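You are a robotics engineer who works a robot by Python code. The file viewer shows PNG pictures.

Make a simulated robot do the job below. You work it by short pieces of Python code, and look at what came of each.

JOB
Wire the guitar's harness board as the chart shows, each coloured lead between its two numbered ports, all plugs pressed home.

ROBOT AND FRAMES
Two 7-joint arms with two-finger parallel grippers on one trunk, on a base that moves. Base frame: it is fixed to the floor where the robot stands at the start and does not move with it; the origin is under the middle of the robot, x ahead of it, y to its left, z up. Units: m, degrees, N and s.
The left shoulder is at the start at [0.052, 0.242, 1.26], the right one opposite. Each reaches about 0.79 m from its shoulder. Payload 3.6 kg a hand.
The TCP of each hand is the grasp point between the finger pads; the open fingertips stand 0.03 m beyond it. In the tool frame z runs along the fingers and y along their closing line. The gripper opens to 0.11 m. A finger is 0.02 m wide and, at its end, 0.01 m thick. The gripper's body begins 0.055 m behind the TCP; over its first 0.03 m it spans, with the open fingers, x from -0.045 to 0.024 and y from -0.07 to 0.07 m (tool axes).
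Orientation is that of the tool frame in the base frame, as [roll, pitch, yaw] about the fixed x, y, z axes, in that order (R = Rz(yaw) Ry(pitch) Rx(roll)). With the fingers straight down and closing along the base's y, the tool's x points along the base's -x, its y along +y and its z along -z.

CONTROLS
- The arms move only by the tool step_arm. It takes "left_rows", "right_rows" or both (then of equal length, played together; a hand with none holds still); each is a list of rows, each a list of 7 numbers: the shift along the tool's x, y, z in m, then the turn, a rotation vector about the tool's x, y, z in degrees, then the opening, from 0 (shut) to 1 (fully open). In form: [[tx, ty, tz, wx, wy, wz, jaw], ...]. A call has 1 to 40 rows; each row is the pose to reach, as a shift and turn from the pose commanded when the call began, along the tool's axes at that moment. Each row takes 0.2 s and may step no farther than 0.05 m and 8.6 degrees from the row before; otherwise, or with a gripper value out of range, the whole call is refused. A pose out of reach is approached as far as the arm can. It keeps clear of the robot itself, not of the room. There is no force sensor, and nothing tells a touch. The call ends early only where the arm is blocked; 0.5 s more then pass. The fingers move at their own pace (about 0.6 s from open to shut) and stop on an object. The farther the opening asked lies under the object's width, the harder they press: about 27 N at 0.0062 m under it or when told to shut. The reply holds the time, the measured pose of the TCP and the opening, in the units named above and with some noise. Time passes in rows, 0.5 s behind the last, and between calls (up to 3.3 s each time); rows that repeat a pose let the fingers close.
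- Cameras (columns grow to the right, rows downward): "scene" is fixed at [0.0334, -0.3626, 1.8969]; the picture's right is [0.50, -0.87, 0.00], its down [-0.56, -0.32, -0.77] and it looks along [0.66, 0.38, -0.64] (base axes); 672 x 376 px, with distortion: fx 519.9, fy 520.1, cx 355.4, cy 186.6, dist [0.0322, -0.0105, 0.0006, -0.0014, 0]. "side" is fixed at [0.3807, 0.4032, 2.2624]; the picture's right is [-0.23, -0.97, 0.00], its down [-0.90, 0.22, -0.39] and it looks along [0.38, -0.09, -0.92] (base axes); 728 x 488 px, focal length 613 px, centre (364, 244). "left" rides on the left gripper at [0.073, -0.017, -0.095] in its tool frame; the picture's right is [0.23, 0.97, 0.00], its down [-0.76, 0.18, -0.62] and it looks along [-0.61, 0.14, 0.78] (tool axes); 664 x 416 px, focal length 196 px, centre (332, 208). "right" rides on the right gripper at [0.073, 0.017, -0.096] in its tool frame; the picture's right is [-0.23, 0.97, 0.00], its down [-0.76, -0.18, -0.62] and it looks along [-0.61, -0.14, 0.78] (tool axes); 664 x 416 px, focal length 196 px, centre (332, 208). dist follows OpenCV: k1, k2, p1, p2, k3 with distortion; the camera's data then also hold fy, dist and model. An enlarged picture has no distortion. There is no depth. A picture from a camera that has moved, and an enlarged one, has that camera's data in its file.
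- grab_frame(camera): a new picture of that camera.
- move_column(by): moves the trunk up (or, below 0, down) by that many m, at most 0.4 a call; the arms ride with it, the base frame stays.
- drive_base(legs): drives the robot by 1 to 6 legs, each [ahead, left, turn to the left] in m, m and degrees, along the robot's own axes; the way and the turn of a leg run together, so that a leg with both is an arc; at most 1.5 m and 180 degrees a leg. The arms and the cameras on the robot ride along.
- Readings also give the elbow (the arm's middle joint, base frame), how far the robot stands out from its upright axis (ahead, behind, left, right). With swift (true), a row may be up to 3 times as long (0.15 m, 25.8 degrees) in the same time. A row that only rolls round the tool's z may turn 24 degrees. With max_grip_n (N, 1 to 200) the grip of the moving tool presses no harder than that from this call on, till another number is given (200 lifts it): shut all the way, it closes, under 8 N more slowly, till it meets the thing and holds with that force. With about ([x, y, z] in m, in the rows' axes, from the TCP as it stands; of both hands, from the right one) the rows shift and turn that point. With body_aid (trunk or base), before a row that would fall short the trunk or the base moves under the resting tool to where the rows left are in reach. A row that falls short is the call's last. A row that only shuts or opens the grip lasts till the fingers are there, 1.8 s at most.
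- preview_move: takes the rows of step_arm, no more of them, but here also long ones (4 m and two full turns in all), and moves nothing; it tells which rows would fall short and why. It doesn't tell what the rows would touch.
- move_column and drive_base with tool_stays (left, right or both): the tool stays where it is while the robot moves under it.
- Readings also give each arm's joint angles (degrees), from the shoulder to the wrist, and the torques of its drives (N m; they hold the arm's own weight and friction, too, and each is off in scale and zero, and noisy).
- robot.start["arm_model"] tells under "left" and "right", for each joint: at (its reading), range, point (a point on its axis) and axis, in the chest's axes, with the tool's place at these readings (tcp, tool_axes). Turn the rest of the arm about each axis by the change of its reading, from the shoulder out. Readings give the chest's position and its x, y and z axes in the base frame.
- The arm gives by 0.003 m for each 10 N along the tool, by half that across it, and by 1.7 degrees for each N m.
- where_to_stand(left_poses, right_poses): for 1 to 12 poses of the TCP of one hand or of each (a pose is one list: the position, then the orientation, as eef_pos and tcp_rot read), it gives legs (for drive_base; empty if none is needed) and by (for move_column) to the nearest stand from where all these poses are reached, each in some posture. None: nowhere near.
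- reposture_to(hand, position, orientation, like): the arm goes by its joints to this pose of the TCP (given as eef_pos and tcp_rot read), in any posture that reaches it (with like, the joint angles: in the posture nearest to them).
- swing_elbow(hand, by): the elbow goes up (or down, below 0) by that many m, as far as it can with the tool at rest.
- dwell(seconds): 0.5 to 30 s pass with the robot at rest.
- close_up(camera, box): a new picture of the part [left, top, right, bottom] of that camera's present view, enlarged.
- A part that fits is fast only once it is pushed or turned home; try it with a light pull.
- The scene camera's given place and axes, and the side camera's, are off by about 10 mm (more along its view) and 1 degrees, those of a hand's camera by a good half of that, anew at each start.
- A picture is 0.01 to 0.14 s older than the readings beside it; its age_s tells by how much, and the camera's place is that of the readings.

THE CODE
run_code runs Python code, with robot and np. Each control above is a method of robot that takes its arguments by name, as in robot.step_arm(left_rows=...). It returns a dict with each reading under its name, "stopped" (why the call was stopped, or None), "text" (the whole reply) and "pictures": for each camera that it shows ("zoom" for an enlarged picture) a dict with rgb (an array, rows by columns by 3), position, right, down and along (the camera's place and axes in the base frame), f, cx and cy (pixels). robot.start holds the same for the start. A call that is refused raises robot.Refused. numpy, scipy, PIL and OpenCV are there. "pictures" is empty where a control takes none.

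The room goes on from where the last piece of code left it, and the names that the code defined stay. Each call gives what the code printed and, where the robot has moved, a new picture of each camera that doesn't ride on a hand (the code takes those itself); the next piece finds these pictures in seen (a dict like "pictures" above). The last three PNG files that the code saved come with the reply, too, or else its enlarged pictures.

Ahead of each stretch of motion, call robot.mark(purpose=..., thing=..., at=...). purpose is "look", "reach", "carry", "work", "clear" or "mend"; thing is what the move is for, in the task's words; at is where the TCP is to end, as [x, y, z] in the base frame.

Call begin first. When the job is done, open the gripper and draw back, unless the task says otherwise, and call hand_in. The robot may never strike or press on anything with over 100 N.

Request:
begin()

```text
The code runs in /workdir/runs/start0.
time: 0.0
left_eef_pos: [0.3363, 0.3069, 1.1026]
left_tcp_rot: [-180.0, 0.0, -179.9]
left_width: 0.1101
left_joint angles: [-15.6, 132.7, 11.6, 133.1, 130.5, -63.5, 65.2]
left_joint torques: [6.93, 6.07, 4.33, -2.34, -0.01, -0.16, -0.08]
left_elbow: [0.1572, 0.4671, 1.4518]
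right_eef_pos: [0.3444, -0.054, 1.1488]
right_tcp_rot: [180.0, 0.0, 180.0]
right_width: 0.1099
right_joint angles: [106.0, 24.3, -85.6, 119.0, -114.3, 113.6, -122.0]
right_joint torques: [12.73, 0.96, 6.47, -1.03, -0.07, -0.02, 0.02]
right_elbow: [0.3418, -0.3442, 1.3175]
trunk travel left (down, up): [-0.375, 0.388]
robot x, y, heading: [-0.001, 0.0002, -0.1]
stands out: [0.416, 0.27, 0.545, 0.401]
chest position: [0.0322, -0.0003, 1.2612]
chest axes: [[0.996, 0.0, -0.0891], [0.0, 1.0, -0.0001], [0.0891, 0.0001, 0.996]]
at 0 s; pictures: scene, side
```

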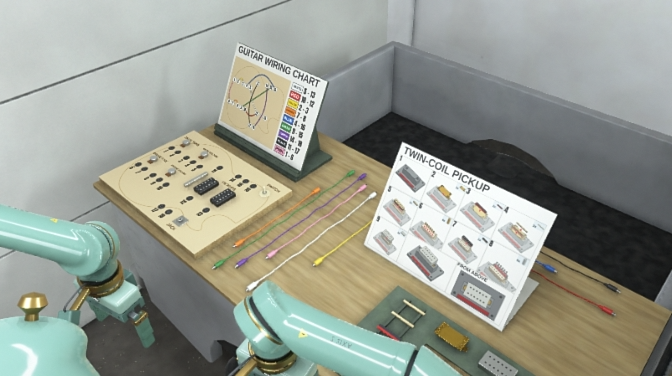

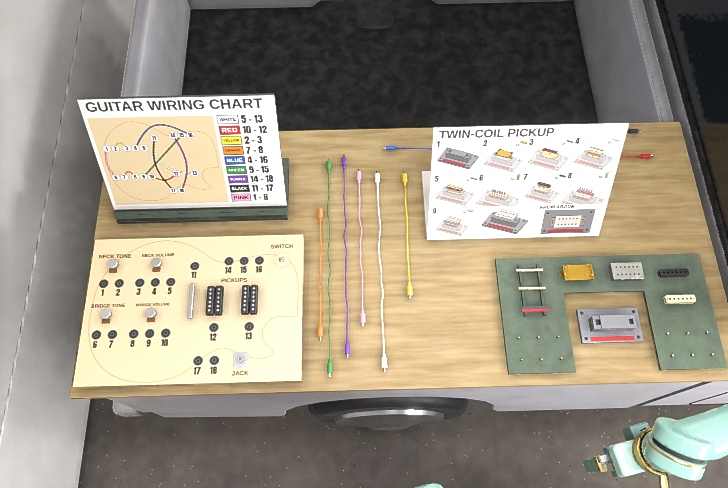

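```python
print(robot.start.keys())
print(robot.start['text'] if 'text' in robot.start else '')
from PIL import Image
def zoom(cam, box, name):
    r = robot.close_up(camera=cam, box=box)
    p = r['pictures']['zoom']
    Image.fromarray(p['rgb']).save(name)
    return p
z1 = zoom('side',[70,85,300,230],'chart.png')
z2 = zoom('side',[65,225,315,395],'board.png')
z3 = zoom('side',[290,130,450,390],'leads.png')
for z in (z1,z2,z3):
    print({k:(v if k!='rgb' else v.shape) for k,v in z.items()})
print(robot.start['arm_model'])
```

```text
dict_keys(['stopped', 'text', 'time', 'left_eef_pos', 'left_tcp_rot', 'left_width', 'left_joint angles', 'left_joint torques', 'left_elbow', 'right_eef_pos', 'right_tcp_rot', 'right_width', 'right_joint angles', 'right_joint torques', 'right_elbow', 'trunk travel left (down, up)', 'robot x, y, heading', 'stands out', 'chest position', 'chest axes', 'pictures', 'arm_model'])
time: 0.0
left_eef_pos: [0.3363, 0.3069, 1.1026]
left_tcp_rot: [-180.0, 0.0, -179.9]
left_width: 0.1101
left_joint angles: [-15.6, 132.7, 11.6, 133.1, 130.5, -63.5, 65.2]
left_joint torques: [6.93, 6.07, 4.33, -2.34, -0.01, -0.16, -0.08]
left_elbow: [0.1572, 0.4671, 1.4518]
right_eef_pos: [0.3444, -0.054, 1.1488]
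right_tcp_rot: [180.0, 0.0, 180.0]
right_width: 0.1099
right_joint angles: [106.0, 24.3, -85.6, 119.0, -114.3, 113.6, -122.0]
right_joint torques: [12.73, 0.96, 6.47, -1.03, -0.07, -0.02, 0.02]
right_elbow: [0.3418, -0.3442, 1.3175]
trunk travel left (down, up): [-0.375, 0.388]
robot x, y, heading: [-0.001, 0.0002, -0.1]
stands out: [0.416, 0.27, 0.545, 0.401]
chest position: [0.0322, -0.0003, 1.2612]
chest axes: [[0.996, 0.0, -0.0891], [0.0, 1.0, -0.0001], [0.0891, 0.0001, 0.996]]
{'position': array([0.3807, 0.4032, 2.2624]), 'right': array([-0.2332, -0.9724,  0.    ]), 'down': array([-0.897 ,  0.2151, -0.3862]), 'along': array([ 0.3756, -0.0901, -0.9224]), 'f': 1939.3, 'cx': 930.6, 'cy': 517.8, 'age_s': 0.093, 'rgb': (488, 728, 3)}
{'position': array([0.3807, 0.4032, 2.2624]), 'right': array([-0.2332, -0.9724,  0.    ]), 'down': array([-0.897 ,  0.2151, -0.3862]), 'along': array([ 0.3756, -0.0901, -0.9224]), 'f': 1758.8, 'cx': 863.5, 'cy': 54.5, 'age_s': 0.093, 'rgb': (488, 728, 3)}
{'position': array([0.3807, 0.4032, 2.2624]), 'right': array([-0.2332, -0.9724,  0.    ]), 'down': array([-0.897 ,  0.2151, -0.3862]), 'along': array([ 0.3756, -0.0901, -0.9224]), 'f': 1150.0, 'cx': 352.7, 'cy': 214.0, 'age_s': 0.093, 'rgb': (488, 728, 3)}
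{'left': {'at': [-15.6, 132.67, 11.64, 133.06, 130.49, -63.5, 65.18], 'range': [[-66.0, 170.0], [-23.0, 147.0], [-147.0, 147.0], [2.0, 144.0], [-164.0, 164.0], [-164.0, 164.0], [-172.0, 172.0]], 'point': [[0.0194, 0.1735, 0.0002], [0.0194, 0.2416, 0.0003], [0.0365, 0.3104, 0.0614], [0.1049, 0.467, 0.2005], [0.1831, 0.4245, 0.1628], [0.2995, 0.3066, 0.0583], [0.3044, 0.3066, 0.0036]], 'axis': [[0.0, -1.0, -0.0001], [0.9633, 0.0, -0.2685], [-0.1819, -0.7353, -0.6529], [0.0011, 0.6638, -0.7479], [-0.5942, 0.6019, 0.5335], [-0.8275, -0.3644, 0.4271], [-0.0903, -0.0004, 0.9959]], 'slides': [False, False, False, False, False, False, False], 'tcp': [0.3166, 0.3066, -0.1309], 'tool_axes': [[-0.9959, -0.001, -0.0903], [-0.001, 1.0, 0.0003], [0.0903, 0.0004, -0.9959]]}, 'right': {'at': [106.01, 24.26, -85.58, 118.98, -114.33, 113.64, -122.0], 'range': [[-66.0, 170.0], [-23.0, 147.0], [-147.0, 147.0], [2.0, 144.0], [-164.0, 164.0], [-164.0, 164.0], [-172.0, 172.0]], 'point': [[0.0195, -0.1738, 0.0002], [0.0195, -0.2418, 0.0002], [0.1015, -0.2803, 0.0238], [0.3037, -0.3435, 0.0842], [0.3222, -0.2496, 0.0972], [0.3028, -0.0548, 0.1054], [0.3077, -0.0548, 0.0506]], 'axis': [[0.0, -1.0, -0.0001], [0.2762, 0.0001, -0.9611], [0.8762, -0.4109, 0.2518], [-0.3059, -0.0704, 0.9495], [-0.0988, 0.9942, 0.0419], [-0.6875, 0.4585, -0.5632], [0.0884, 0.0, -0.9961]], 'slides': [False, False, False, False, False, False, False], 'tcp': [0.3197, -0.0548, -0.0839], 'tool_axes': [[-0.9961, -0.0006, -0.0884], [-0.0006, 1.0, 0.0], [0.0884, 0.0, -0.9961]]}}
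at 0 s; pictures: chart.png, board.png, leads.png
```

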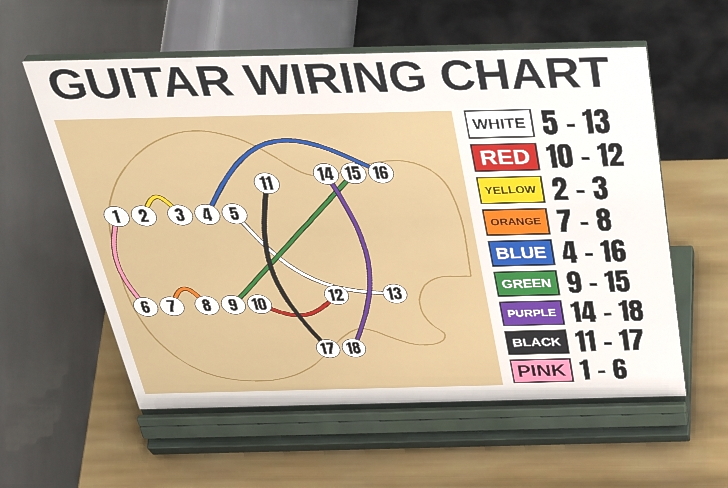

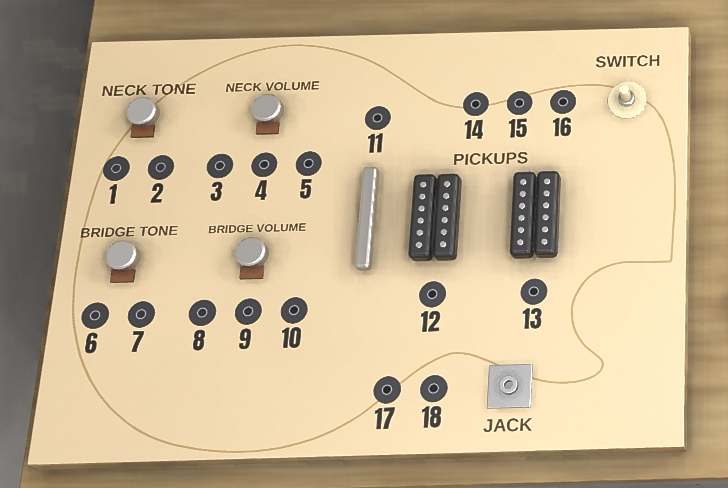

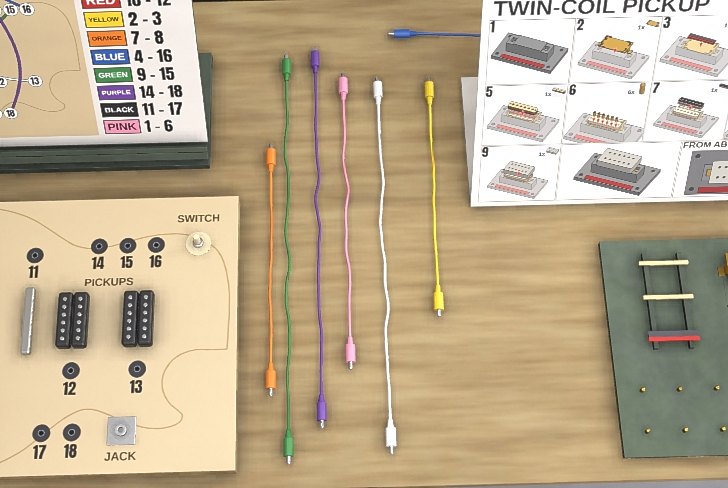

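```python
z4 = zoom('scene',[480,200,672,340],'a.png')
z5 = zoom('scene',[190,150,400,310],'b.png')
z6 = zoom('side',[370,110,680,260],'c.png')
for z in (z4,z5,z6):
    print({k:(v if k!='rgb' else v.shape) for k,v in z.items()})
print({k:(v if k!='rgb' else v.shape) for k,v in robot.start['pictures']['scene'].items()})
print({k:(v if k!='rgb' else v.shape) for k,v in robot.start['pictures']['side'].items()})
```

```text
{'position': array([ 0.0334, -0.3626,  1.8969]), 'right': array([ 0.4974, -0.8675,  0.    ]), 'down': array([-0.5586, -0.3203, -0.7651]), 'along': array([ 0.6637,  0.3806, -0.6439]), 'f': 1407.2, 'cx': -257.2, 'cy': -35.8, 'age_s': 0.078, 'rgb': (378, 672, 3)}
{'position': array([ 0.0334, -0.3626,  1.8969]), 'right': array([ 0.4974, -0.8675,  0.    ]), 'down': array([-0.5586, -0.3203, -0.7651]), 'along': array([ 0.6637,  0.3806, -0.6439]), 'f': 1229.4, 'cx': 477.9, 'cy': 86.5, 'age_s': 0.078, 'rgb': (378, 672, 3)}
{'position': array([0.3807, 0.4032, 2.2624]), 'right': array([-0.2332, -0.9724,  0.    ]), 'down': array([-0.897 ,  0.2151, -0.3862]), 'along': array([ 0.3756, -0.0901, -0.9224]), 'f': 1438.8, 'cx': -14.1, 'cy': 382.6, 'age_s': 0.093, 'rgb': (488, 728, 3)}
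{'position': array([ 0.0334, -0.3626,  1.8969]), 'right': array([ 0.4974, -0.8675,  0.    ]), 'down': array([-0.5586, -0.3203, -0.7651]), 'along': array([ 0.6637,  0.3806, -0.6439]), 'f': 519.9, 'cx': 355.4, 'cy': 186.6, 'fy': 520.1, 'dist': array([ 0.0322, -0.0105,  0.0006, -0.0014,  0.    ]), 'model': 'radial', 'age_s': 0.078, 'rgb': (376, 672, 3)}
{'position': array([0.3807, 0.4032, 2.2624]), 'right': array([-0.2332, -0.9724,  0.    ]), 'down': array([-0.897 ,  0.2151, -0.3862]), 'along': array([ 0.3756, -0.0901, -0.9224]), 'f': 612.7, 'cx': 364.0, 'cy': 244.0, 'age_s': 0.093, 'rgb': (488, 728, 3)}
at 0 s; pictures: a.png, b.png, c.png
```

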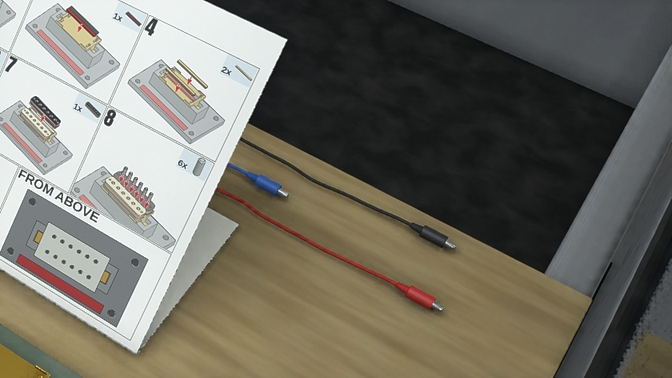

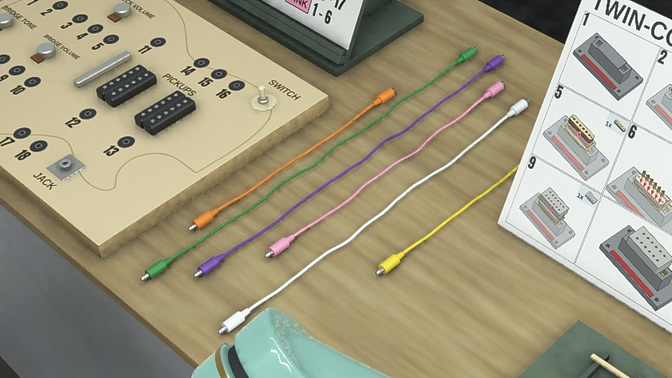

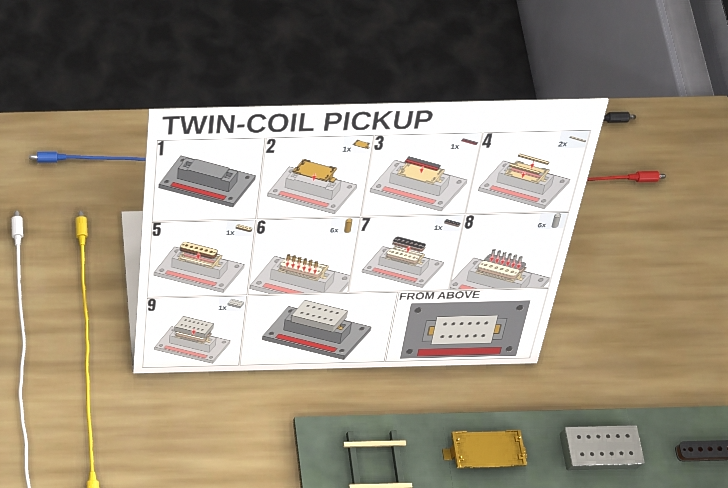

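```python
import cv2
def ray(p,u,v):
    if 'dist' in p and p.get('dist') is not None:
        K=np.array([[p['f'],0,p['cx']],[0,p.get('fy',p['f']),p['cy']],[0,0,1]])
        x,y=cv2.undistortPoints(np.array([[[u,v]]],float),K,np.array(p['dist'],float))[0,0]
    else:
        x=(u-p['cx'])/p['f']; y=(v-p['cy'])/p.get('fy',p['f'])
    d=np.array(p['along'])+x*np.array(p['right'])+y*np.array(p['down'])
    return np.array(p['position'],float), d/np.linalg.norm(d)
def onz(p,u,v,z):
    o,d=ray(p,u,v); return o+d*(z-o[2])/d[2]
def tri(obs):
    A=np.zeros((3,3));b=np.zeros(3);rs=[]
    for p,u,v in obs:
        o,d=ray(p,u,v);M=np.eye(3)-np.outer(d,d);A+=M;b+=M@o;rs.append((o,M))
    X=np.linalg.solve(A,b)
    return X,[float(np.linalg.norm(M@(X-o))) for o,M in rs]
def proj(p,X):
    X=np.array(X,float)-np.array(p['position'])
    z=X@np.array(p['along']);x=X@np.array(p['right'])/z;y=X@np.array(p['down'])/z
    if 'dist' in p and p.get('dist') is not None:
        k1,k2,p1,p2,k3=p['dist'];r2=x*x+y*y;k=1+k1*r2+k2*r2*r2+k3*r2**3
        x,y=x*k+2*p1*x*y+p2*(r2+2*x*x), y*k+p1*(r2+2*y*y)+2*p2*x*y
    return np.array([p['cx']+p['f']*x,p['cy']+p.get('fy',p['f'])*y])
z7=zoom('scene',[85,120,300,260],'a.png')
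z8=zoom('side',[305,315,400,385],'b.png')
z9=zoom('side',[85,250,180,345],'c.png')
np.set_printoptions(precision=4,suppress=True)
for n,a,b in [('orange near',(270,381),(203,220)),('green near',(288,443),(158,269)),('white near',(391,436),(237,320)),('white far',(378,91),(517,108)),('green far',(286,69),(466,56)),('yellow near',(438,299),(391,263))]:
    print(n,tri([(z3,*a),(z5,*b)]))
for n,a,b in [('13',(533,291),(126,142)),('12',(432,294),(87,114)),('16',(563,102),(237,85)),('11',(377,117),(158,42)),('18',(433,388),(38,146)),('10',(293,310),(32,82))]:
    print(n,tri([(z2,*a),(z5,*b)]))
print('red',tri([(z6,648,177),(z4,420,296)]))
print('black',tri([(z6,619,118),(z4,433,236)]))
```

```text
orange near (array([0.7567, 0.4223, 0.8371]), [0.00634698374337508, 0.0063469837433751605])
green near (array([0.6734, 0.4175, 0.8359]), [0.007967681268807572, 0.00796768126880753])
white near (array([0.6535, 0.2903, 0.8419]), [0.005105643837230367, 0.0051056438372301055])
white far (array([1.1227, 0.1926, 0.8407]), [0.01097626775887526, 0.010976267758874834])
green far (array([1.1907, 0.3098, 0.8343]), [0.011031652012270724, 0.011031652012270554])
yellow near (array([0.8096, 0.189 , 0.8416]), [0.008161132699453228, 0.00816113269945316])
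13 (array([0.8064, 0.5828, 0.8506]), [0.007847859966764908, 0.007847859966764896])
12 (array([0.8234, 0.6644, 0.849 ]), [0.008276574410521109, 0.008276574410521112])
16 (array([0.9642, 0.531 , 0.8518]), [0.008591406437998148, 0.00859140643799852])
11 (array([0.9895, 0.6895, 0.8457]), [0.009462281809538632, 0.009462281809538464])
18 (array([0.7464, 0.6742, 0.8495]), [0.007571675156830063, 0.007571675156829935])
10 (array([0.8382, 0.7783, 0.8446]), [0.008119592035460985, 0.0081195920354611])
red (array([ 1.0157, -0.5095,  0.8576]), [0.008421796053746398, 0.008421796053746398])
black (array([ 1.0957, -0.5087,  0.8565]), [0.009315104350231258, 0.009315104350231373])
at 0 s; pictures: a.png, b.png, c.png
```

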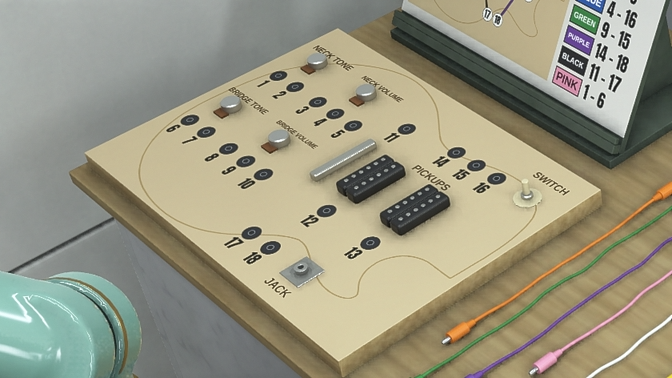

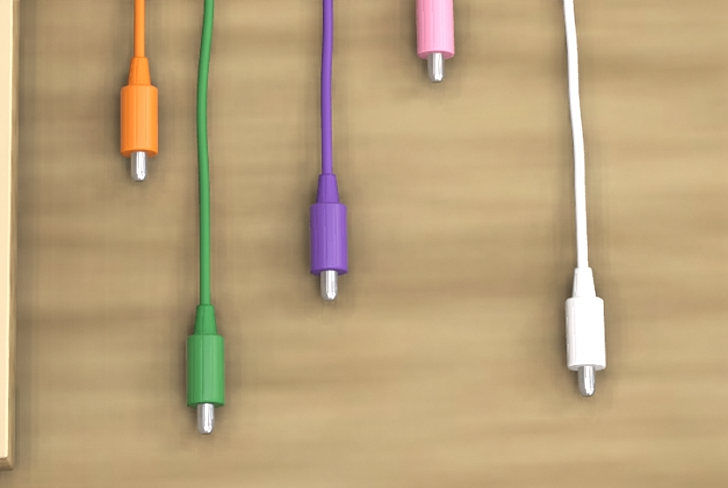

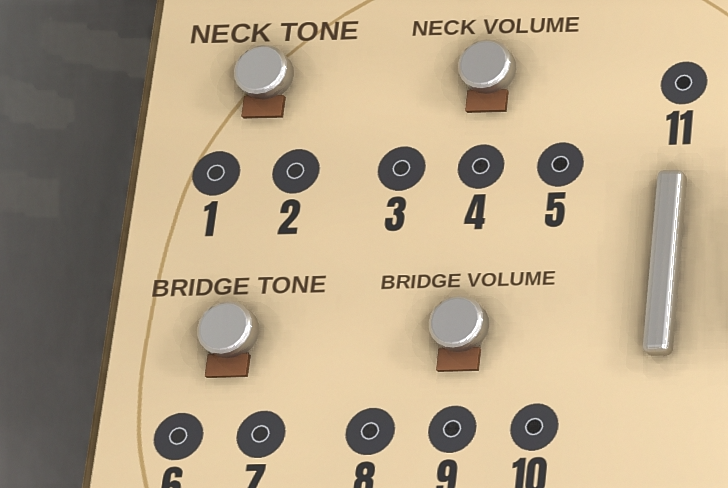

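```python
def grab(cam,name=None):
    r=robot.grab_frame(camera=cam); p=r['pictures'][cam]
    if name: Image.fromarray(p['rgb']).save(name)
    return p
L0=grab('left','a.png'); R0=grab('right','b.png')
for z in (L0,R0): print({k:(v if k!='rgb' else v.shape) for k,v in z.items()})
z=zoom('scene',[60,250,200,360],'c.png')
ports_px={1:(116,168),2:(160,167),3:(219,165),4:(264,164),5:(308,163),6:(95,315),7:(141,314),8:(202,312),9:(248,311),10:(293,310),11:(377,117),12:(432,294),13:(533,291),14:(475,104),15:(519,103),16:(563,102),17:(387,389),18:(433,388)}
for k,v in ports_px.items(): print(k,onz(z2,*v,0.85))
for v in [(92,42),(688,27),(685,447),(28,464)]: print(onz(z2,*v,0.85))
S0=robot.start['pictures']['side']
for v in [(70,396),(727,381),(680,122),(300,131)]: print('table',onz(S0,*v,0.832))
```

```text
{'position': array([0.2633, 0.2904, 1.1977]), 'right': array([-0.2273,  0.9738,  0.0014]), 'down': array([0.7621, 0.1771, 0.6227]), 'along': array([ 0.6062,  0.1425, -0.7824]), 'f': 195.6, 'cx': 332.0, 'cy': 208.0, 'age_s': 0.08, 'rgb': (416, 664, 3)}
{'position': array([ 0.2715, -0.0381,  1.2451]), 'right': array([ 0.2266,  0.974 , -0.0018]), 'down': array([ 0.7623, -0.1761,  0.6228]), 'along': array([ 0.6064, -0.1425, -0.7824]), 'f': 195.6, 'cx': 332.0, 'cy': 208.0, 'age_s': 0.097, 'rgb': (416, 664, 3)}
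1 [1.0022 0.9057 0.85  ]
2 [0.9944 0.8694 0.85  ]
3 [0.9845 0.8206 0.85  ]
4 [0.9765 0.7834 0.85  ]
5 [0.9687 0.747  0.85  ]
6 [0.8776 0.9318 0.85  ]
7 [0.8697 0.8951 0.85  ]
8 [0.8597 0.8463 0.85  ]
9 [0.8517 0.8095 0.85  ]
10 [0.8439 0.7735 0.85  ]
11 [0.9966 0.6846 0.85  ]
12 [0.8307 0.6607 0.85  ]
13 [0.8139 0.5794 0.85  ]
14 [0.9889 0.6011 0.85  ]
15 [0.981  0.5641 0.85  ]
16 [0.973  0.5271 0.85  ]
17 [0.7611 0.7071 0.85  ]
18 [0.7532 0.6709 0.85  ]
[1.1244 0.9176 0.85  ]
[1.0171 0.4087 0.85  ]
[0.6595 0.4824 0.85  ]
[0.7679 0.9919 0.85  ]
table [0.7529 1.0071 0.832 ]
table [ 0.433  -0.4733  0.832 ]
table [ 1.1148 -0.6701  0.832 ]
table [1.3308 0.3558 0.832 ]
at 0 s; pictures: a.png, b.png, c.png
```

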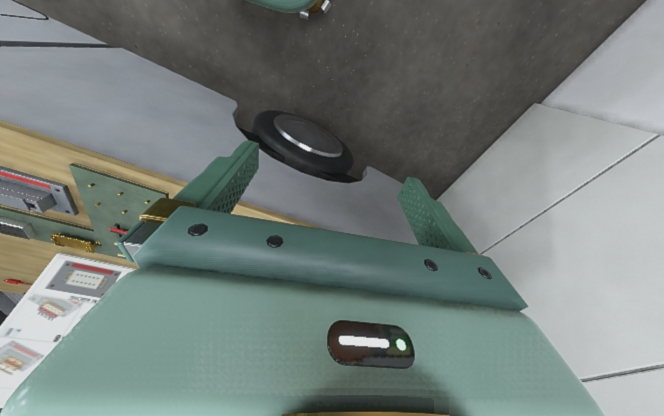

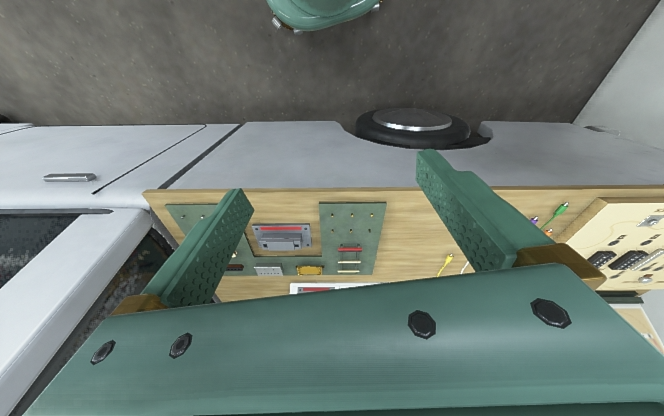

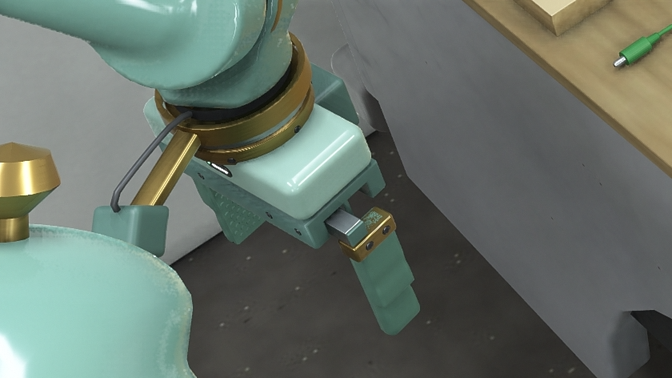

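```python
from scipy.spatial.transform import Rotation as Rot
TH=np.radians(-12.1)
U=np.array([np.cos(TH),np.sin(TH),0]);V=np.array([-np.sin(TH),np.cos(TH),0]);Z=np.array([0,0,1.])
def T2B(u,v,z): return U*u+V*v+Z*z
def B2T(X): X=np.array(X);return np.array([X@U,X@V,X[2]])
def rpy(R): return Rot.from_matrix(R).as_euler('xyz',degrees=True)
def Rof(e): return Rot.from_euler('xyz',e,degrees=True).as_matrix()
def tilted(az,tilt,camup=True):
    # fingers point to azimuth az (deg, table frame, 0=away from the robot, 90=left), tilt from vertical
    h=U*np.cos(np.radians(az))+V*np.sin(np.radians(az));t=np.radians(tilt)
    z=h*np.sin(t)-Z*np.cos(t);x=h*np.cos(t)+Z*np.sin(t)
    if not camup:x=-x
    return np.column_stack([x,np.cross(z,x),z])
for n,px in [('orange',[(270,381),(271,158)]),('green',[(288,443),(286,69)]),('purple',[(322,411),(314,62)]),('pink',[(350,351),(343,86)]),('white',[(391,436),(378,91)]),('yellow',[(438,299),(430,91)]),('blue',[(401,34)])]:
    print(n,[B2T(onz(z3,*q,0.84)) for q in px])
print('red',B2T(onz(z6,648,177,0.84)),B2T(onz(z4,420,296,0.84)))
print('black',B2T(onz(z6,619,118,0.84)),B2T(onz(z4,433,236,0.84)))
print('blue r',B2T(onz(z4,268,186,0.84)))
def pose(P,R,back=0.025): return list(P-R[:,2]*back)+list(rpy(R))
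for name,P,R in [('near',T2B(.58,.55,.84),tilted(180,50)),('far',T2B(1.10,.55,.84),tilted(0,50)),('black',T2B(1.17,-.28,.84),tilted(-90,50)),('red',T2B(1.10,-.28,.84),tilted(-90,50)),('blue',T2B(1.15,.38,.84),tilted(90,50)),('black vert',T2B(1.17,-.28,.84),tilted(0,40))]:
    for h in ('left','right'):
        try:
            r=robot.where_to_stand(**{h+'_poses':[pose(P,R)]});print(name,h,r['text'])
        except robot.Refused as e: print(name,h,'refused',e)
```

```text
orange [array([0.6569, 0.5696, 0.84  ]), array([0.969 , 0.5694, 0.84  ])]
green [array([0.5779, 0.5471, 0.84  ]), array([1.1079, 0.5486, 0.84  ])]
purple [array([0.617 , 0.5045, 0.84  ]), array([1.1184, 0.5089, 0.84  ])]
pink [array([0.6936, 0.4676, 0.84  ]), array([1.0786, 0.4685, 0.84  ])]
white [array([0.5835, 0.4193, 0.84  ]), array([1.0695, 0.4196, 0.84  ])]
yellow [array([0.7607, 0.3516, 0.84  ]), array([1.0677, 0.3466, 0.84  ])]
blue [array([1.1615, 0.3835, 0.84  ])]
red [ 1.119  -0.3011  0.84  ] [ 1.1059 -0.2811  0.84  ]
black [ 1.1984 -0.2834  0.84  ] [ 1.1825 -0.2631  0.84  ]
blue r [ 1.1359 -0.1183  0.84  ]
near left legs: [[0.225, 0.0, 0.0]]
by: -0.3
near right legs: [[0.225, 0.3, 0.0], [0.0, 0.0, 15.0]]
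by: -0.3
far left legs: [[0.3, 0.375, 0.0], [0.0, 0.0, -30.0]]
by: -0.3
far right legs: [[0.3, 0.375, 0.0], [0.0, 0.0, 30.0]]
by: -0.3
black left legs: None
by: None
black right legs: None
by: None
red left legs: [[0.225, -0.15, 0.0], [0.0, 0.0, -60.0]]
by: -0.3
red right legs: [[0.225, -0.225, 0.0], [0.0, 0.0, 60.0]]
by: -0.3
blue left legs: None
by: None
blue right legs: None
by: None
black vert left legs: [[0.225, -0.225, 0.0], [0.0, 0.0, -90.0]]
by: -0.3
black vert right legs: [[0.225, -0.225, 0.0], [0.0, 0.0, 30.0]]
by: -0.2
at 0 s; pictures: scene, side
```

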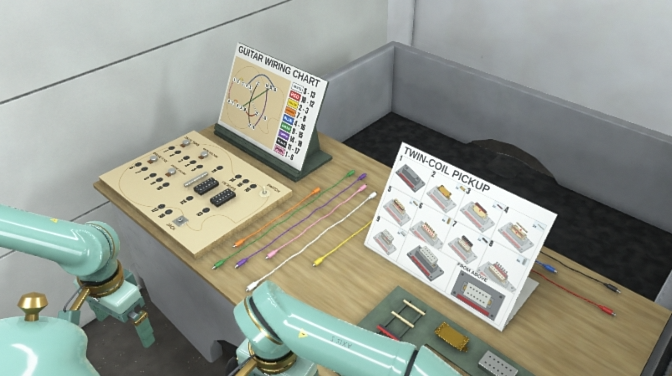

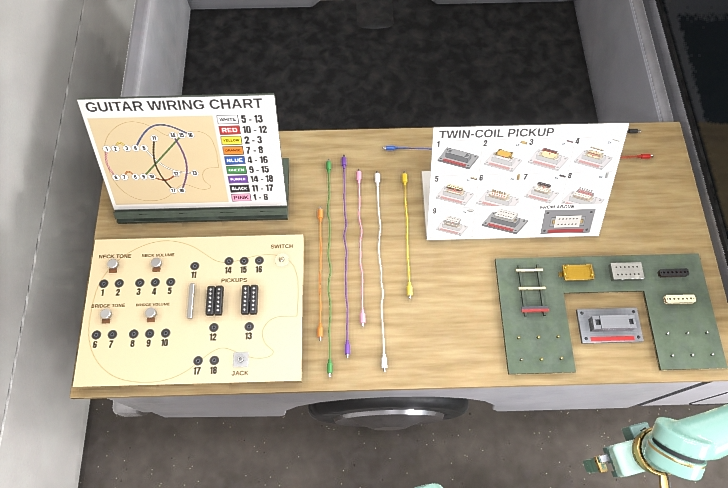

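```python
C0=robot.start['pictures']['scene']
print('wall foot',B2T(onz(S0,79,486,0)),B2T(onz(S0,88,402,0)))
print('wall foot L',B2T(onz(L0,537,104,0)),B2T(onz(L0,643,2,0)),B2T(onz(L0,442,197,0)))
for n,a,b in [('poster TL',(433,127),(402,142)),('poster TR',(629,122),(557,214)),('poster BL',(427,240),(364,245)),('poster BR',(599,236),(501,331)),('chart TL',(78,99),(237,43)),('chart TR',(274,94),(328,82)),('stand FR',(288,219),(297,181)),('board NR',(302,380),(195,257)),('switch top',(282,257),(265,186))]:
    X,e=tri([(S0,*a),(C0,*b)]);print(n,B2T(X),np.round(e,3))
X,e=tri([(S0,388,413),(L0,307,139),(R0,414,120)]);print('hub',B2T(X),e)
print('base front',onz(R0,325,30,0.15),onz(L0,292,15,0.15))
z=zoom('side',[570,400,728,488],'a.png')
z=zoom('scene',[0,200,200,376],'b.png')
z=zoom('side',[290,370,490,488],'c.png')
```

```text
wall foot [ 0.3575  1.4516 -0.    ] [0.6402 1.4629 0.    ]
wall foot L [-0.084   1.4565  0.    ] [-0.5214  1.4684  0.    ] [0.612  1.4484 0.    ]
poster TL [1.0349 0.3078 1.1107] [0.011 0.011]
poster TR [ 1.0327 -0.1213  1.1206] [0.01 0.01]
poster BL [0.8809 0.304  0.8406] [0.009 0.009]
poster BR [ 0.8767 -0.1246  0.8549] [0.008 0.008]
chart TL [1.121  1.0999 1.1145] [0.015 0.015]
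chart TR [1.119 0.659 1.125] [0.012 0.012]
stand FR [0.9527 0.6554 0.8333] [0.007 0.007]
board NR [0.5387 0.612  0.8445] [0.008 0.008]
switch top [0.8289 0.6605 0.8856] [0.006 0.006]
hub [0.5299 0.3838 0.2925] [0.012349526513362389, 0.01455585253298111, 0.009032764175445176]
base front [ 0.194 -0.052  0.15 ] [0.1888 0.1169 0.15  ]
at 0 s; pictures: a.png, b.png, c.png
```

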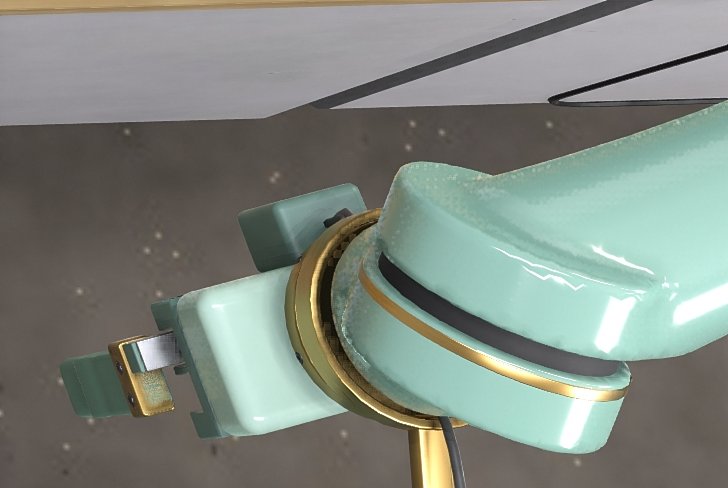

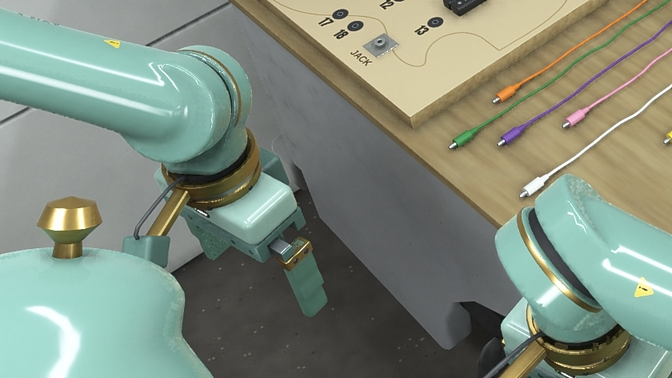

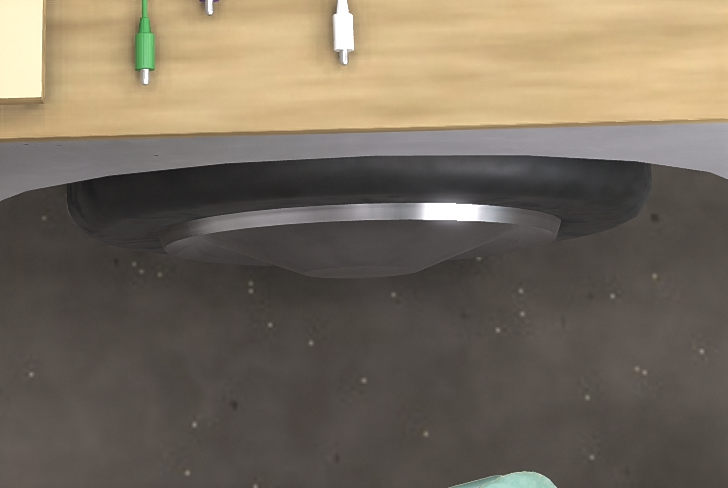

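```python
from scipy.optimize import least_squares
AM=robot.start['arm_model']
def _rot(a,t):
    K=np.array([[0,-a[2],a[1]],[a[2],0,-a[0]],[-a[1],a[0],0]]);return np.eye(3)+np.sin(t)*K+(1-np.cos(t))*K@K
MOD={}
for h in AM:
    m=AM[h];ax=np.array(m['axis']);ax/=np.linalg.norm(ax,axis=1)[:,None]
    MOD[h]=dict(at=np.array(m['at']),rng=np.array(m['range']),pt=np.array(m['point']),ax=ax,tcp=np.array(m['tcp']),R=Rot.from_matrix(np.array(m['tool_axes']).T).as_matrix())
def fk(h,q,full=False):
    m=MOD[h];R=np.eye(3);t=np.zeros(3);pts=[];axs=[]
    for i in range(7):
        pts.append(R@m['pt'][i]+t);axs.append(R@m['ax'][i])
        Ri=_rot(m['ax'][i],np.radians(q[i]-m['at'][i]));t=t+R@(m['pt'][i]-Ri@m['pt'][i]);R=R@Ri
    P=R@m['tcp']+t
    return (P,R@m['R'],np.array(pts),np.array(axs)) if full else (P,R@m['R'])
def chest(r): return np.array(r['chest position']),Rot.from_matrix(np.array(r['chest axes']).T).as_matrix()
def ik(h,P,R,ch,q0,iters=100,marg=3):
    c,Rc=ch;Pl=Rc.T@(P-c);Rl=Rc.T@R;m=MOD[h];q=np.array(q0,float)
    lo,hi=m['rng'][:,0]+marg,m['rng'][:,1]-marg
    for it in range(iters):
        p,r,pts,axs=fk(h,q,True)
        e=np.r_[Pl-p,0.2*Rot.from_matrix(Rl@r.T).as_rotvec()]
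        if np.linalg.norm(e)<2e-4:break
        J=np.vstack([np.cross(axs,p-pts).T,0.2*axs.T])
        for k in range(3):
            dq=np.degrees(J.T@np.linalg.solve(J@J.T+1e-4*np.eye(6),e))
            bad=((q<=lo+1e-6)&(dq<0))|((q>=hi-1e-6)&(dq>0))
            if not bad.any():break
            J[:,bad]=0
        s=np.abs(dq).max()
        if s>20:dq*=20/s
        q=np.clip(q+dq,lo,hi)
    return q,np.linalg.norm(e),Rc@pts[3]+c
r=robot.start;ch=chest(r)
for h in('left','right'):
    p,R,pts,axs=fk(h,r[h+'_joint angles'],True);print(ch[1]@p+ch[0],rpy(ch[1]@R),np.linalg.norm(pts[3]-pts[1]),np.linalg.norm(pts[5]-pts[3]),np.linalg.norm(p-pts[5]))
    p,R,pts,axs=fk(h,[0,0,0,2,0,0,0],True);print(pts,p,R)
def wts(lp=None,rp=None):
    k={}
    if lp:k['left_poses']=lp
    if rp:k['right_poses']=rp
    r=robot.where_to_stand(**k)
    if r['legs'] is None: return None
    x=np.zeros(3);a=0
    for l in r['legs']:
        x[:2]+=l[:2];a+=l[2]
    return np.round(B2T(x)[:2],3),a-np.degrees(TH),r['by']
near=[pose(T2B(u,v,.84),tilted(180,52)) for u,v in[(.657,.57),(.578,.547),(.617,.505),(.694,.468),(.583,.419),(.76,.35)]]
far=[pose(T2B(u,v,.84),tilted(0,52)) for u,v in[(.969,.57),(1.108,.547),(1.118,.505),(1.079,.468),(1.07,.419),(1.068,.35)]]
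insL=[pose(T2B(u,v,.865),tilted(-45,35,False)) for u,v in[(.79,1.097),(.662,1.096),(.79,.935),(.595,.85),(.84,.8)]]
insR=[pose(T2B(u,v,.865),tilted(45,38,False)) for u,v in[(.79,1.01),(.662,1.01),(.674,.738),(.595,.815),(.84,.72)]]
print('near',wts(None,near));print('far',wts(None,far));print('ins',wts(insL,insR))
print('near+ins',wts(insL,insR+near));print('far+ins',wts(insL,insR+far))
```

```text
[0.3355 0.3063 1.1024] [ 179.9536    0.0071 -179.9325] 0.3133615319406792 0.289513661187105 0.18997118201897065
[[ 0.0194  0.1735  0.0002]
 [ 0.0194  0.2416  0.0003]
 [ 0.0195  0.2416 -0.0933]
 [ 0.0487  0.2416 -0.3117]
 [ 0.0229  0.2415 -0.4048]
 [ 0.0298  0.2415 -0.6006]
 [ 0.0317  0.2414 -0.6555]] [ 0.0365  0.2414 -0.7904] [[-0.9994 -0.      0.0353]
 [-0.      1.     -0.0002]
 [-0.0353 -0.0002 -0.9994]]
[ 0.3431 -0.0553  1.149 ] [ 179.9923   -0.0688 -179.9672] 0.313318574709594 0.28947873861259027 0.1900528873761196
[[ 0.0195 -0.1738  0.0002]
 [ 0.0195 -0.2418  0.0002]
 [ 0.0196 -0.2418 -0.0934]
 [ 0.0489 -0.2418 -0.3118]
 [ 0.023  -0.2418 -0.4048]
 [ 0.0299 -0.2418 -0.6006]
 [ 0.0318 -0.2418 -0.6556]] [ 0.0367 -0.2418 -0.7906] [[-0.9994  0.      0.0354]
 [ 0.      1.      0.    ]
 [-0.0354  0.     -0.9994]]
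near (array([0.215, 0.43 ]), np.float64(27.1), -0.3)
far (array([0.215, 0.43 ]), np.float64(42.1), -0.3)
ins (array([0.152, 0.723]), np.float64(12.1), -0.3)
near+ins (array([0.168, 0.65 ]), np.float64(12.1), -0.3)
far+ins (array([0.168, 0.65 ]), np.float64(12.1), -0.3)
at 0 s; pictures: scene, side
```

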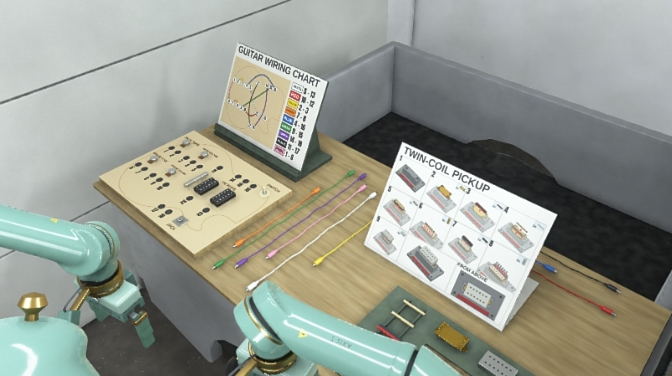

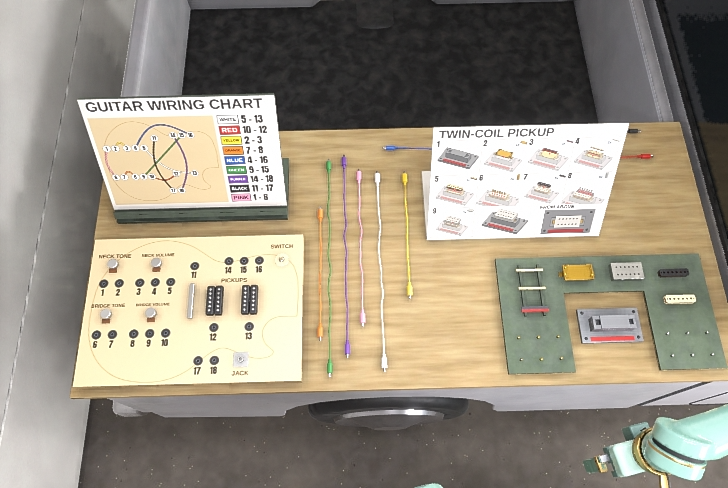

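```python
def rel(P0,R0,P,R): return list(R0.T@(P-P0))+list(Rot.from_matrix(R0.T@R).as_rotvec(degrees=True))
P0=np.array(robot.start['right_eef_pos']);R0_=Rof(robot.start['right_tcp_rot'])
Rf=np.column_stack([[0,0,-1.],[0,1,0],[1,0,0]])
for x,z in [(0.86,1.26),(0.9,1.15),(0.95,1.1),(1.0,1.05),(1.05,1.0),(1.1,0.95),(1.15,0.9),(1.2,0.9)]:
    r=robot.preview_move(right_rows=[rel(P0,R0_,np.array([x,-0.242,z]),Rf)+[1]])
    print(x,z,r['text']);print()
```

```text
0.86 1.26 right hand would fall short: row 1 (row 1: the arm is stretched; short by 0.016 m and 2.0 degrees; the last pose is in reach with the trunk moved by -0.1 m; with body_aid the robot looks for a place from which the rows are in reach)

0.9 1.15 right hand would fall short: row 1 (row 1: joint 3 at its end (1 is at the shoulder); short by 0.065 m and 10.0 degrees; the last pose is in reach with the trunk moved by -0.2 m; with body_aid the robot looks for a place from which the rows are in reach)

0.95 1.1 right hand would fall short: row 1 (row 1: the arm is stretched; short by 0.127 m and 18.0 degrees; the last pose is in reach with the trunk moved by -0.35 m; with body_aid the robot looks for a place from which the rows are in reach)

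1.0 1.05 right hand would fall short: row 1 (row 1: the arm is stretched; short by 0.192 m and 25.0 degrees; no clear posture reaches the last pose from here; it does with the base 0.1 m ahead and 0.0 to the left and the trunk moved by -0.3; with body_aid the robot looks for a place from which the rows are in reach)

1.05 1.0 right hand would fall short: row 1 (row 1: the arm is stretched; short by 0.258 m and 31.0 degrees; no clear posture reaches the last pose from here; it does with the base 0.2 m ahead and 0.0 to the left and the trunk moved by -0.3; with body_aid the robot looks for a place from which the rows are in reach)

1.1 0.95 right hand would fall short: row 1 (row 1: the arm is stretched; short by 0.327 m and 37.0 degrees; no clear posture reaches the last pose from here; it does with the base 0.2 m ahead and 0.0 to the left and the trunk moved by -0.3; with body_aid the robot looks for a place from which the rows are in reach)

1.15 0.9 right hand would fall short: row 1 (row 1: the arm is stretched; short by 0.396 m and 41.0 degrees; no clear posture reaches the last pose from here; it does with the base 0.3 m ahead and 0.0 to the left and the trunk moved by -0.3; with body_aid the robot looks for a place from which the rows are in reach)

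1.2 0.9 right hand would fall short: row 1 (row 1: the arm is stretched; short by 0.451 m and 45.0 degrees; no clear posture reaches the last pose from here; it does with the base 0.3 m ahead and 0.0 to the left and the trunk moved by -0.3; with body_aid the robot looks for a place from which the rows are in reach)
at 0 s; pictures: scene, side
```

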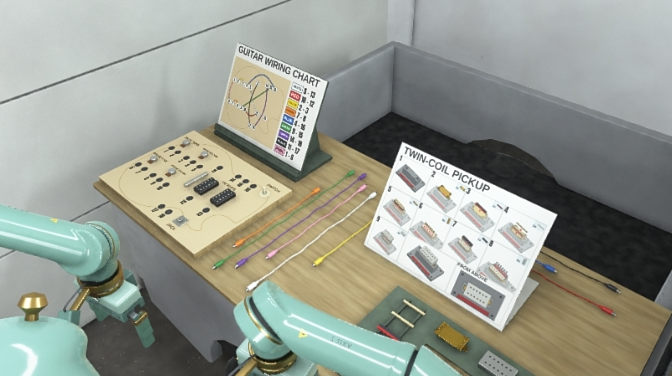

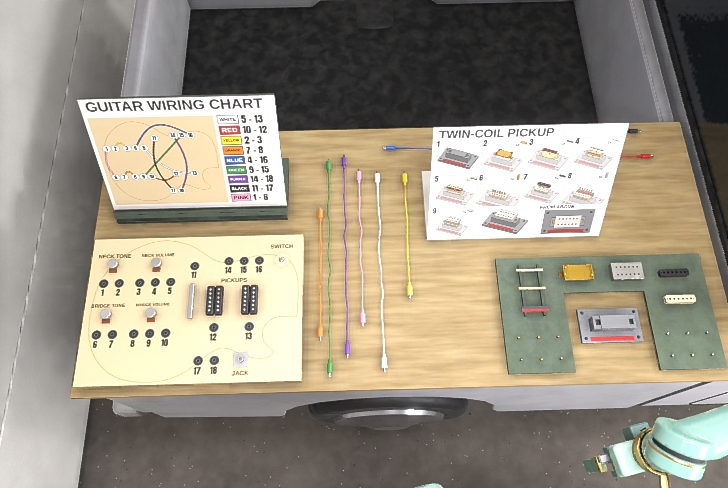

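```python
from scipy import ndimage as ndi
SIZE={'side':(728,488),'scene':(672,376),'left':(664,416),'right':(664,416)}
BASE={'side':S0,'scene':C0}
def zoom_px(cam,c,mag=6):
    W,H=SIZE[cam];w,h=W/mag,H/mag
    l=float(np.clip(c[0]-w/2,0,W-w));t=float(np.clip(c[1]-h/2,0,H-h))
    r=robot.close_up(camera=cam,box=[l,t,l+w,t+h]);p=dict(r['pictures']['zoom']);p['cam']=cam;p['r']={k:v for k,v in r.items() if k!='pictures'}
    return p
def projN(p,X):
    X=np.asarray(X,float)-np.array(p['position']);z=X@np.array(p['along'])
    return np.stack([p['cx']+p['f']*(X@np.array(p['right']))/z,p['cy']+p['f']*(X@np.array(p['down']))/z],-1)
def sample(p,X):
    uv=projN(p,X)-0.5
    return np.stack([ndi.map_coordinates(p['rgb'][...,k].astype(float),[uv[...,1],uv[...,0]],order=1,cval=np.nan) for k in range(3)],-1)
def rect(p,C,half=0.03,res=0.0002,halfv=None):
    hv=halfv or half
    a=np.arange(-half,half+1e-9,res);b=np.arange(-hv,hv+1e-9,res)
    X=C[None,None,:]-a[:,None,None]*U-b[None,:,None]*V
    return np.nan_to_num(sample(p,X)).astype(np.uint8)
def fit_port(p,C,r0=0.011,span=0.004,n=72):
    C=np.array(C,float)
    for it in range(3):
        an=np.linspace(0,2*np.pi,n,endpoint=False);rs=np.arange(r0-span,r0+span,0.00005)
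        D=np.c_[np.cos(an),np.sin(an),0*an];X=C+D[:,None,:]*rs[None,:,None]
        s=sample(p,X);g=s[...,0];pts=[]
        for i in range(n):
            gi=g[i]
            if np.isnan(gi).any():continue
            d=ndi.gaussian_filter1d(gi,4,order=1);j=int(np.argmax(d))
            if j<12 or j>len(rs)-13:continue
            lo=np.median(gi[max(0,j-30):j-8]);hi=np.median(gi[j+8:j+30])
            if hi-lo<45 or lo>130:continue
            w=np.clip(d[j-10:j+11],0,None)**2;pts.append(C[:2]+D[i,:2]*(rs[j-10:j+11]@w/w.sum()))
        if len(pts)<n*0.3:return None
        pts=np.array(pts)
        s=least_squares(lambda x:np.linalg.norm(pts-x[:2],axis=1)-x[2],[C[0],C[1],r0],loss='cauchy',f_scale=0.00015,x_scale=1e-3)
        C[:2]=s.x[:2];r0=s.x[2];span=0.0025
    return C,r0,float(np.mean(np.abs(s.fun)<0.0003)*len(pts)/n)
OBS=[]
for k,v in ports_px.items():
    X=onz(z2,*v,0.85);p=zoom_px('side',proj(S0,X));f=fit_port(p,X)
    OBS.append(dict(cam='side',lm=k,p={a:b for a,b in p.items() if a!='rgb'},uv=projN(p,f[0])));print(k,B2T(f[0]),f[1:],end=' | ')
    sp={1:(278,75),2:(294,87),3:(317,102),4:(335,114),5:(353,126),6:(189,120),7:(206,132),8:(228,149),9:(246,161),10:(263,174),11:(407,129),12:(327,211),13:(372,243),14:(456,153),15:(476,165),16:(496,178),17:(252,233),18:(270,247)}[k]
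    X=onz(z7,*sp,0.85);p=zoom_px('scene',proj(C0,X));f=fit_port(p,X)
    if f: OBS.append(dict(cam='scene',lm=k,p={a:b for a,b in p.items() if a!='rgb'},uv=projN(p,f[0])));print(B2T(f[0]),f[1:])
    else: print()
print(p['r'].keys(),p['f'])
PL0={'orange':[(270,381),(271,158)],'green':[(288,443),(286,69)],'purple':[(322,411),(314,62)],'pink':[(350,351),(343,86)],'white':[(391,436),(378,91)],'yellow':[(438,299),(430,91)]}
PZ={};tiles=[]
for n in PL0:
    for e,q in zip(('near','far'),PL0[n]):
        X=onz(z3,*q,0.84);p=zoom_px('side',proj(S0,X));p2=zoom_px('scene',proj(C0,X+T2B(-0.012,0,0)));PZ[n,e]=(X,p,p2);tiles.append(rect(p,X,0.04,0.0002,0.012))
Image.fromarray(np.hstack(tiles)).save('a.png')
```

```text
1 [0.7894 1.0954 0.85  ] (np.float64(0.011099044529958343), 1.0) | [0.7675 1.0866 0.85  ] (np.float64(0.010761431017593259), 0.9861111111111112)
2 [0.7895 1.0577 0.85  ] (np.float64(0.011029983447620984), 1.0) | [0.768  1.0503 0.85  ] (np.float64(0.01068680941681705), 0.9166666666666666)
3 [0.7897 1.0078 0.85  ] (np.float64(0.011098508269359415), 1.0) | [0.7688 1.0021 0.85  ] (np.float64(0.010776318685151094), 0.9305555555555556)
4 [0.7898 0.9703 0.85  ] (np.float64(0.010983883937324662), 1.0) | [0.7694 0.9661 0.85  ] (np.float64(0.010644653339658543), 0.9305555555555556)
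5 [0.7899 0.9328 0.85  ] (np.float64(0.010984436541880284), 1.0) | [0.7698 0.9295 0.85  ] (np.float64(0.010661637067820981), 0.8888888888888888)
6 [0.6621 1.0948 0.85  ] (np.float64(0.011096367720868569), 1.0) | [0.6435 1.0873 0.85  ] (np.float64(0.010789940469922831), 0.9722222222222222)
7 [0.6623 1.0572 0.85  ] (np.float64(0.011024665683066471), 1.0) | [0.6441 1.051  0.85  ] (np.float64(0.010714511224890168), 0.9444444444444444)
8 [0.6624 1.0073 0.85  ] (np.float64(0.011099444580755074), 1.0) | [0.6446 1.0027 0.85  ] (np.float64(0.01079791289055878), 0.9305555555555556)
9 [0.6625 0.9698 0.85  ] (np.float64(0.010981272004259397), 1.0) | [0.6453 0.9666 0.85  ] (np.float64(0.010665701567767536), 0.9722222222222222)
10 [0.6626 0.9323 0.85  ] (np.float64(0.010980487499492023), 1.0) | [0.6457 0.9302 0.85  ] (np.float64(0.010659225287093742), 0.9444444444444444)
11 [0.8299 0.8776 0.85  ] (np.float64(0.010969476217034955), 1.0) | [0.8095 0.8761 0.85  ] (np.float64(0.010663770255994257), 0.9305555555555556)
12 [0.6734 0.8197 0.85  ] (np.float64(0.011028100523628653), 1.0) | [0.6574 0.8209 0.85  ] (np.float64(0.010757568699595614), 0.9722222222222222)
13 [0.6737 0.7363 0.85  ] (np.float64(0.011029420357884824), 1.0) | [0.6585 0.7399 0.85  ] (np.float64(0.010763269286340959), 0.9722222222222222)
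14 [0.8407 0.7942 0.85  ] (np.float64(0.0110364585992772), 1.0) | [0.8212 0.7952 0.85  ] (np.float64(0.010749584250411944), 0.9305555555555556)
15 [0.8409 0.7567 0.85  ] (np.float64(0.011038691248633466), 1.0) | [0.8216 0.7587 0.85  ] (np.float64(0.010736928759815757), 0.9722222222222222)
16 [0.841  0.7193 0.85  ] (np.float64(0.011099039792405042), 1.0) | [0.822  0.7224 0.85  ] (np.float64(0.010805452764786902), 0.9861111111111112)
17 [0.5951 0.8507 0.85  ] (np.float64(0.011031734650757371), 1.0) | [0.5806 0.8515 0.85  ] (np.float64(0.010739135093370577), 0.9722222222222222)
18 [0.5952 0.8132 0.85  ] (np.float64(0.011030180959165591), 1.0) | [0.5811 0.8151 0.85  ] (np.float64(0.010746683436850186), 0.9861111111111112)
dict_keys(['stopped', 'text', '6.04 times; it has an f, cx and cy of its own']) 3139.0
at 0 s; pictures: a.png
```

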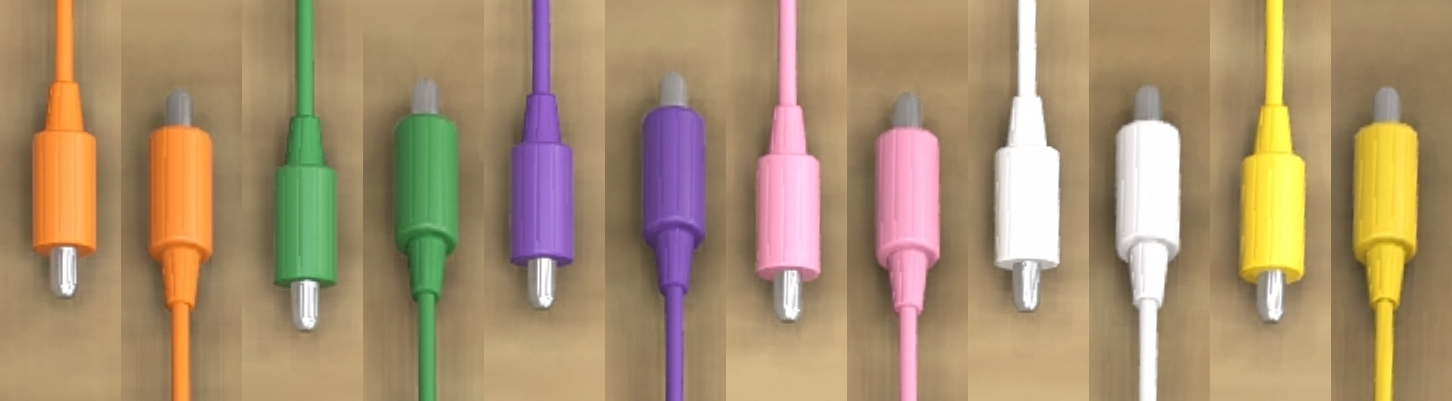

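```python
robot.mark(purpose='reach',thing='the leads beside the harness board',at=[0.68,0.59,1.15])
r=robot.drive_base(legs=[[0.338,0.645,0.0]])
print(r['text'])
L1=grab('left','a.png');R1=grab('right','b.png')
for i in range(4):
    r=robot.grab_frame(camera='right');print(r.keys() if i==0 else '',r['text'][:400],r['pictures']['right']['position'],r['pictures']['right']['along'])
```

```text
time: 4.6
left_eef_pos: [0.6797, 0.9514, 1.1008]
left_tcp_rot: [180.0, 0.0, 178.7]
left_width: 0.1101
left_joint angles: [-15.7, 132.7, 11.7, 133.1, 130.5, -63.5, 65.2]
left_joint torques: [7.42, 6.14, 4.26, -2.36, 0.04, -0.2, -0.15]
left_elbow: [0.5025, 1.1145, 1.4531]
right_eef_pos: [0.677, 0.589, 1.1489]
right_tcp_rot: [-180.0, -0.1, 178.6]
right_width: 0.1099
right_joint angles: [106.0, 24.3, -85.6, 119.0, -114.3, 113.6, -122.0]
right_joint torques: [12.37, 0.54, 6.57, -1.25, -0.08, 0.0, -0.05]
right_elbow: [0.6673, 0.3016, 1.3174]
trunk travel left (down, up): [-0.375, 0.388]
robot x, y, heading: [0.3331, 0.6519, -1.5]
stands out: [0.416, 0.31, 0.546, 0.4]
chest position: [0.3682, 0.6525, 1.2618]
chest axes: [[0.9957, -0.0244, -0.0892], [0.0244, 0.9997, -0.0006], [0.0891, -0.0016, 0.996]]
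dict_keys(['stopped', 'text', 'taken', 'pictures']) taken [0.6065 0.6077 1.244 ] [ 0.6025 -0.1563 -0.7827]
 taken [0.6065 0.6077 1.244 ] [ 0.6025 -0.1563 -0.7827]
 taken [0.6065 0.6077 1.244 ] [ 0.6025 -0.1563 -0.7827]
 taken [0.6065 0.6077 1.244 ] [ 0.6025 -0.1563 -0.7827]
at 5 s; pictures: scene, side, a.png, b.png
```

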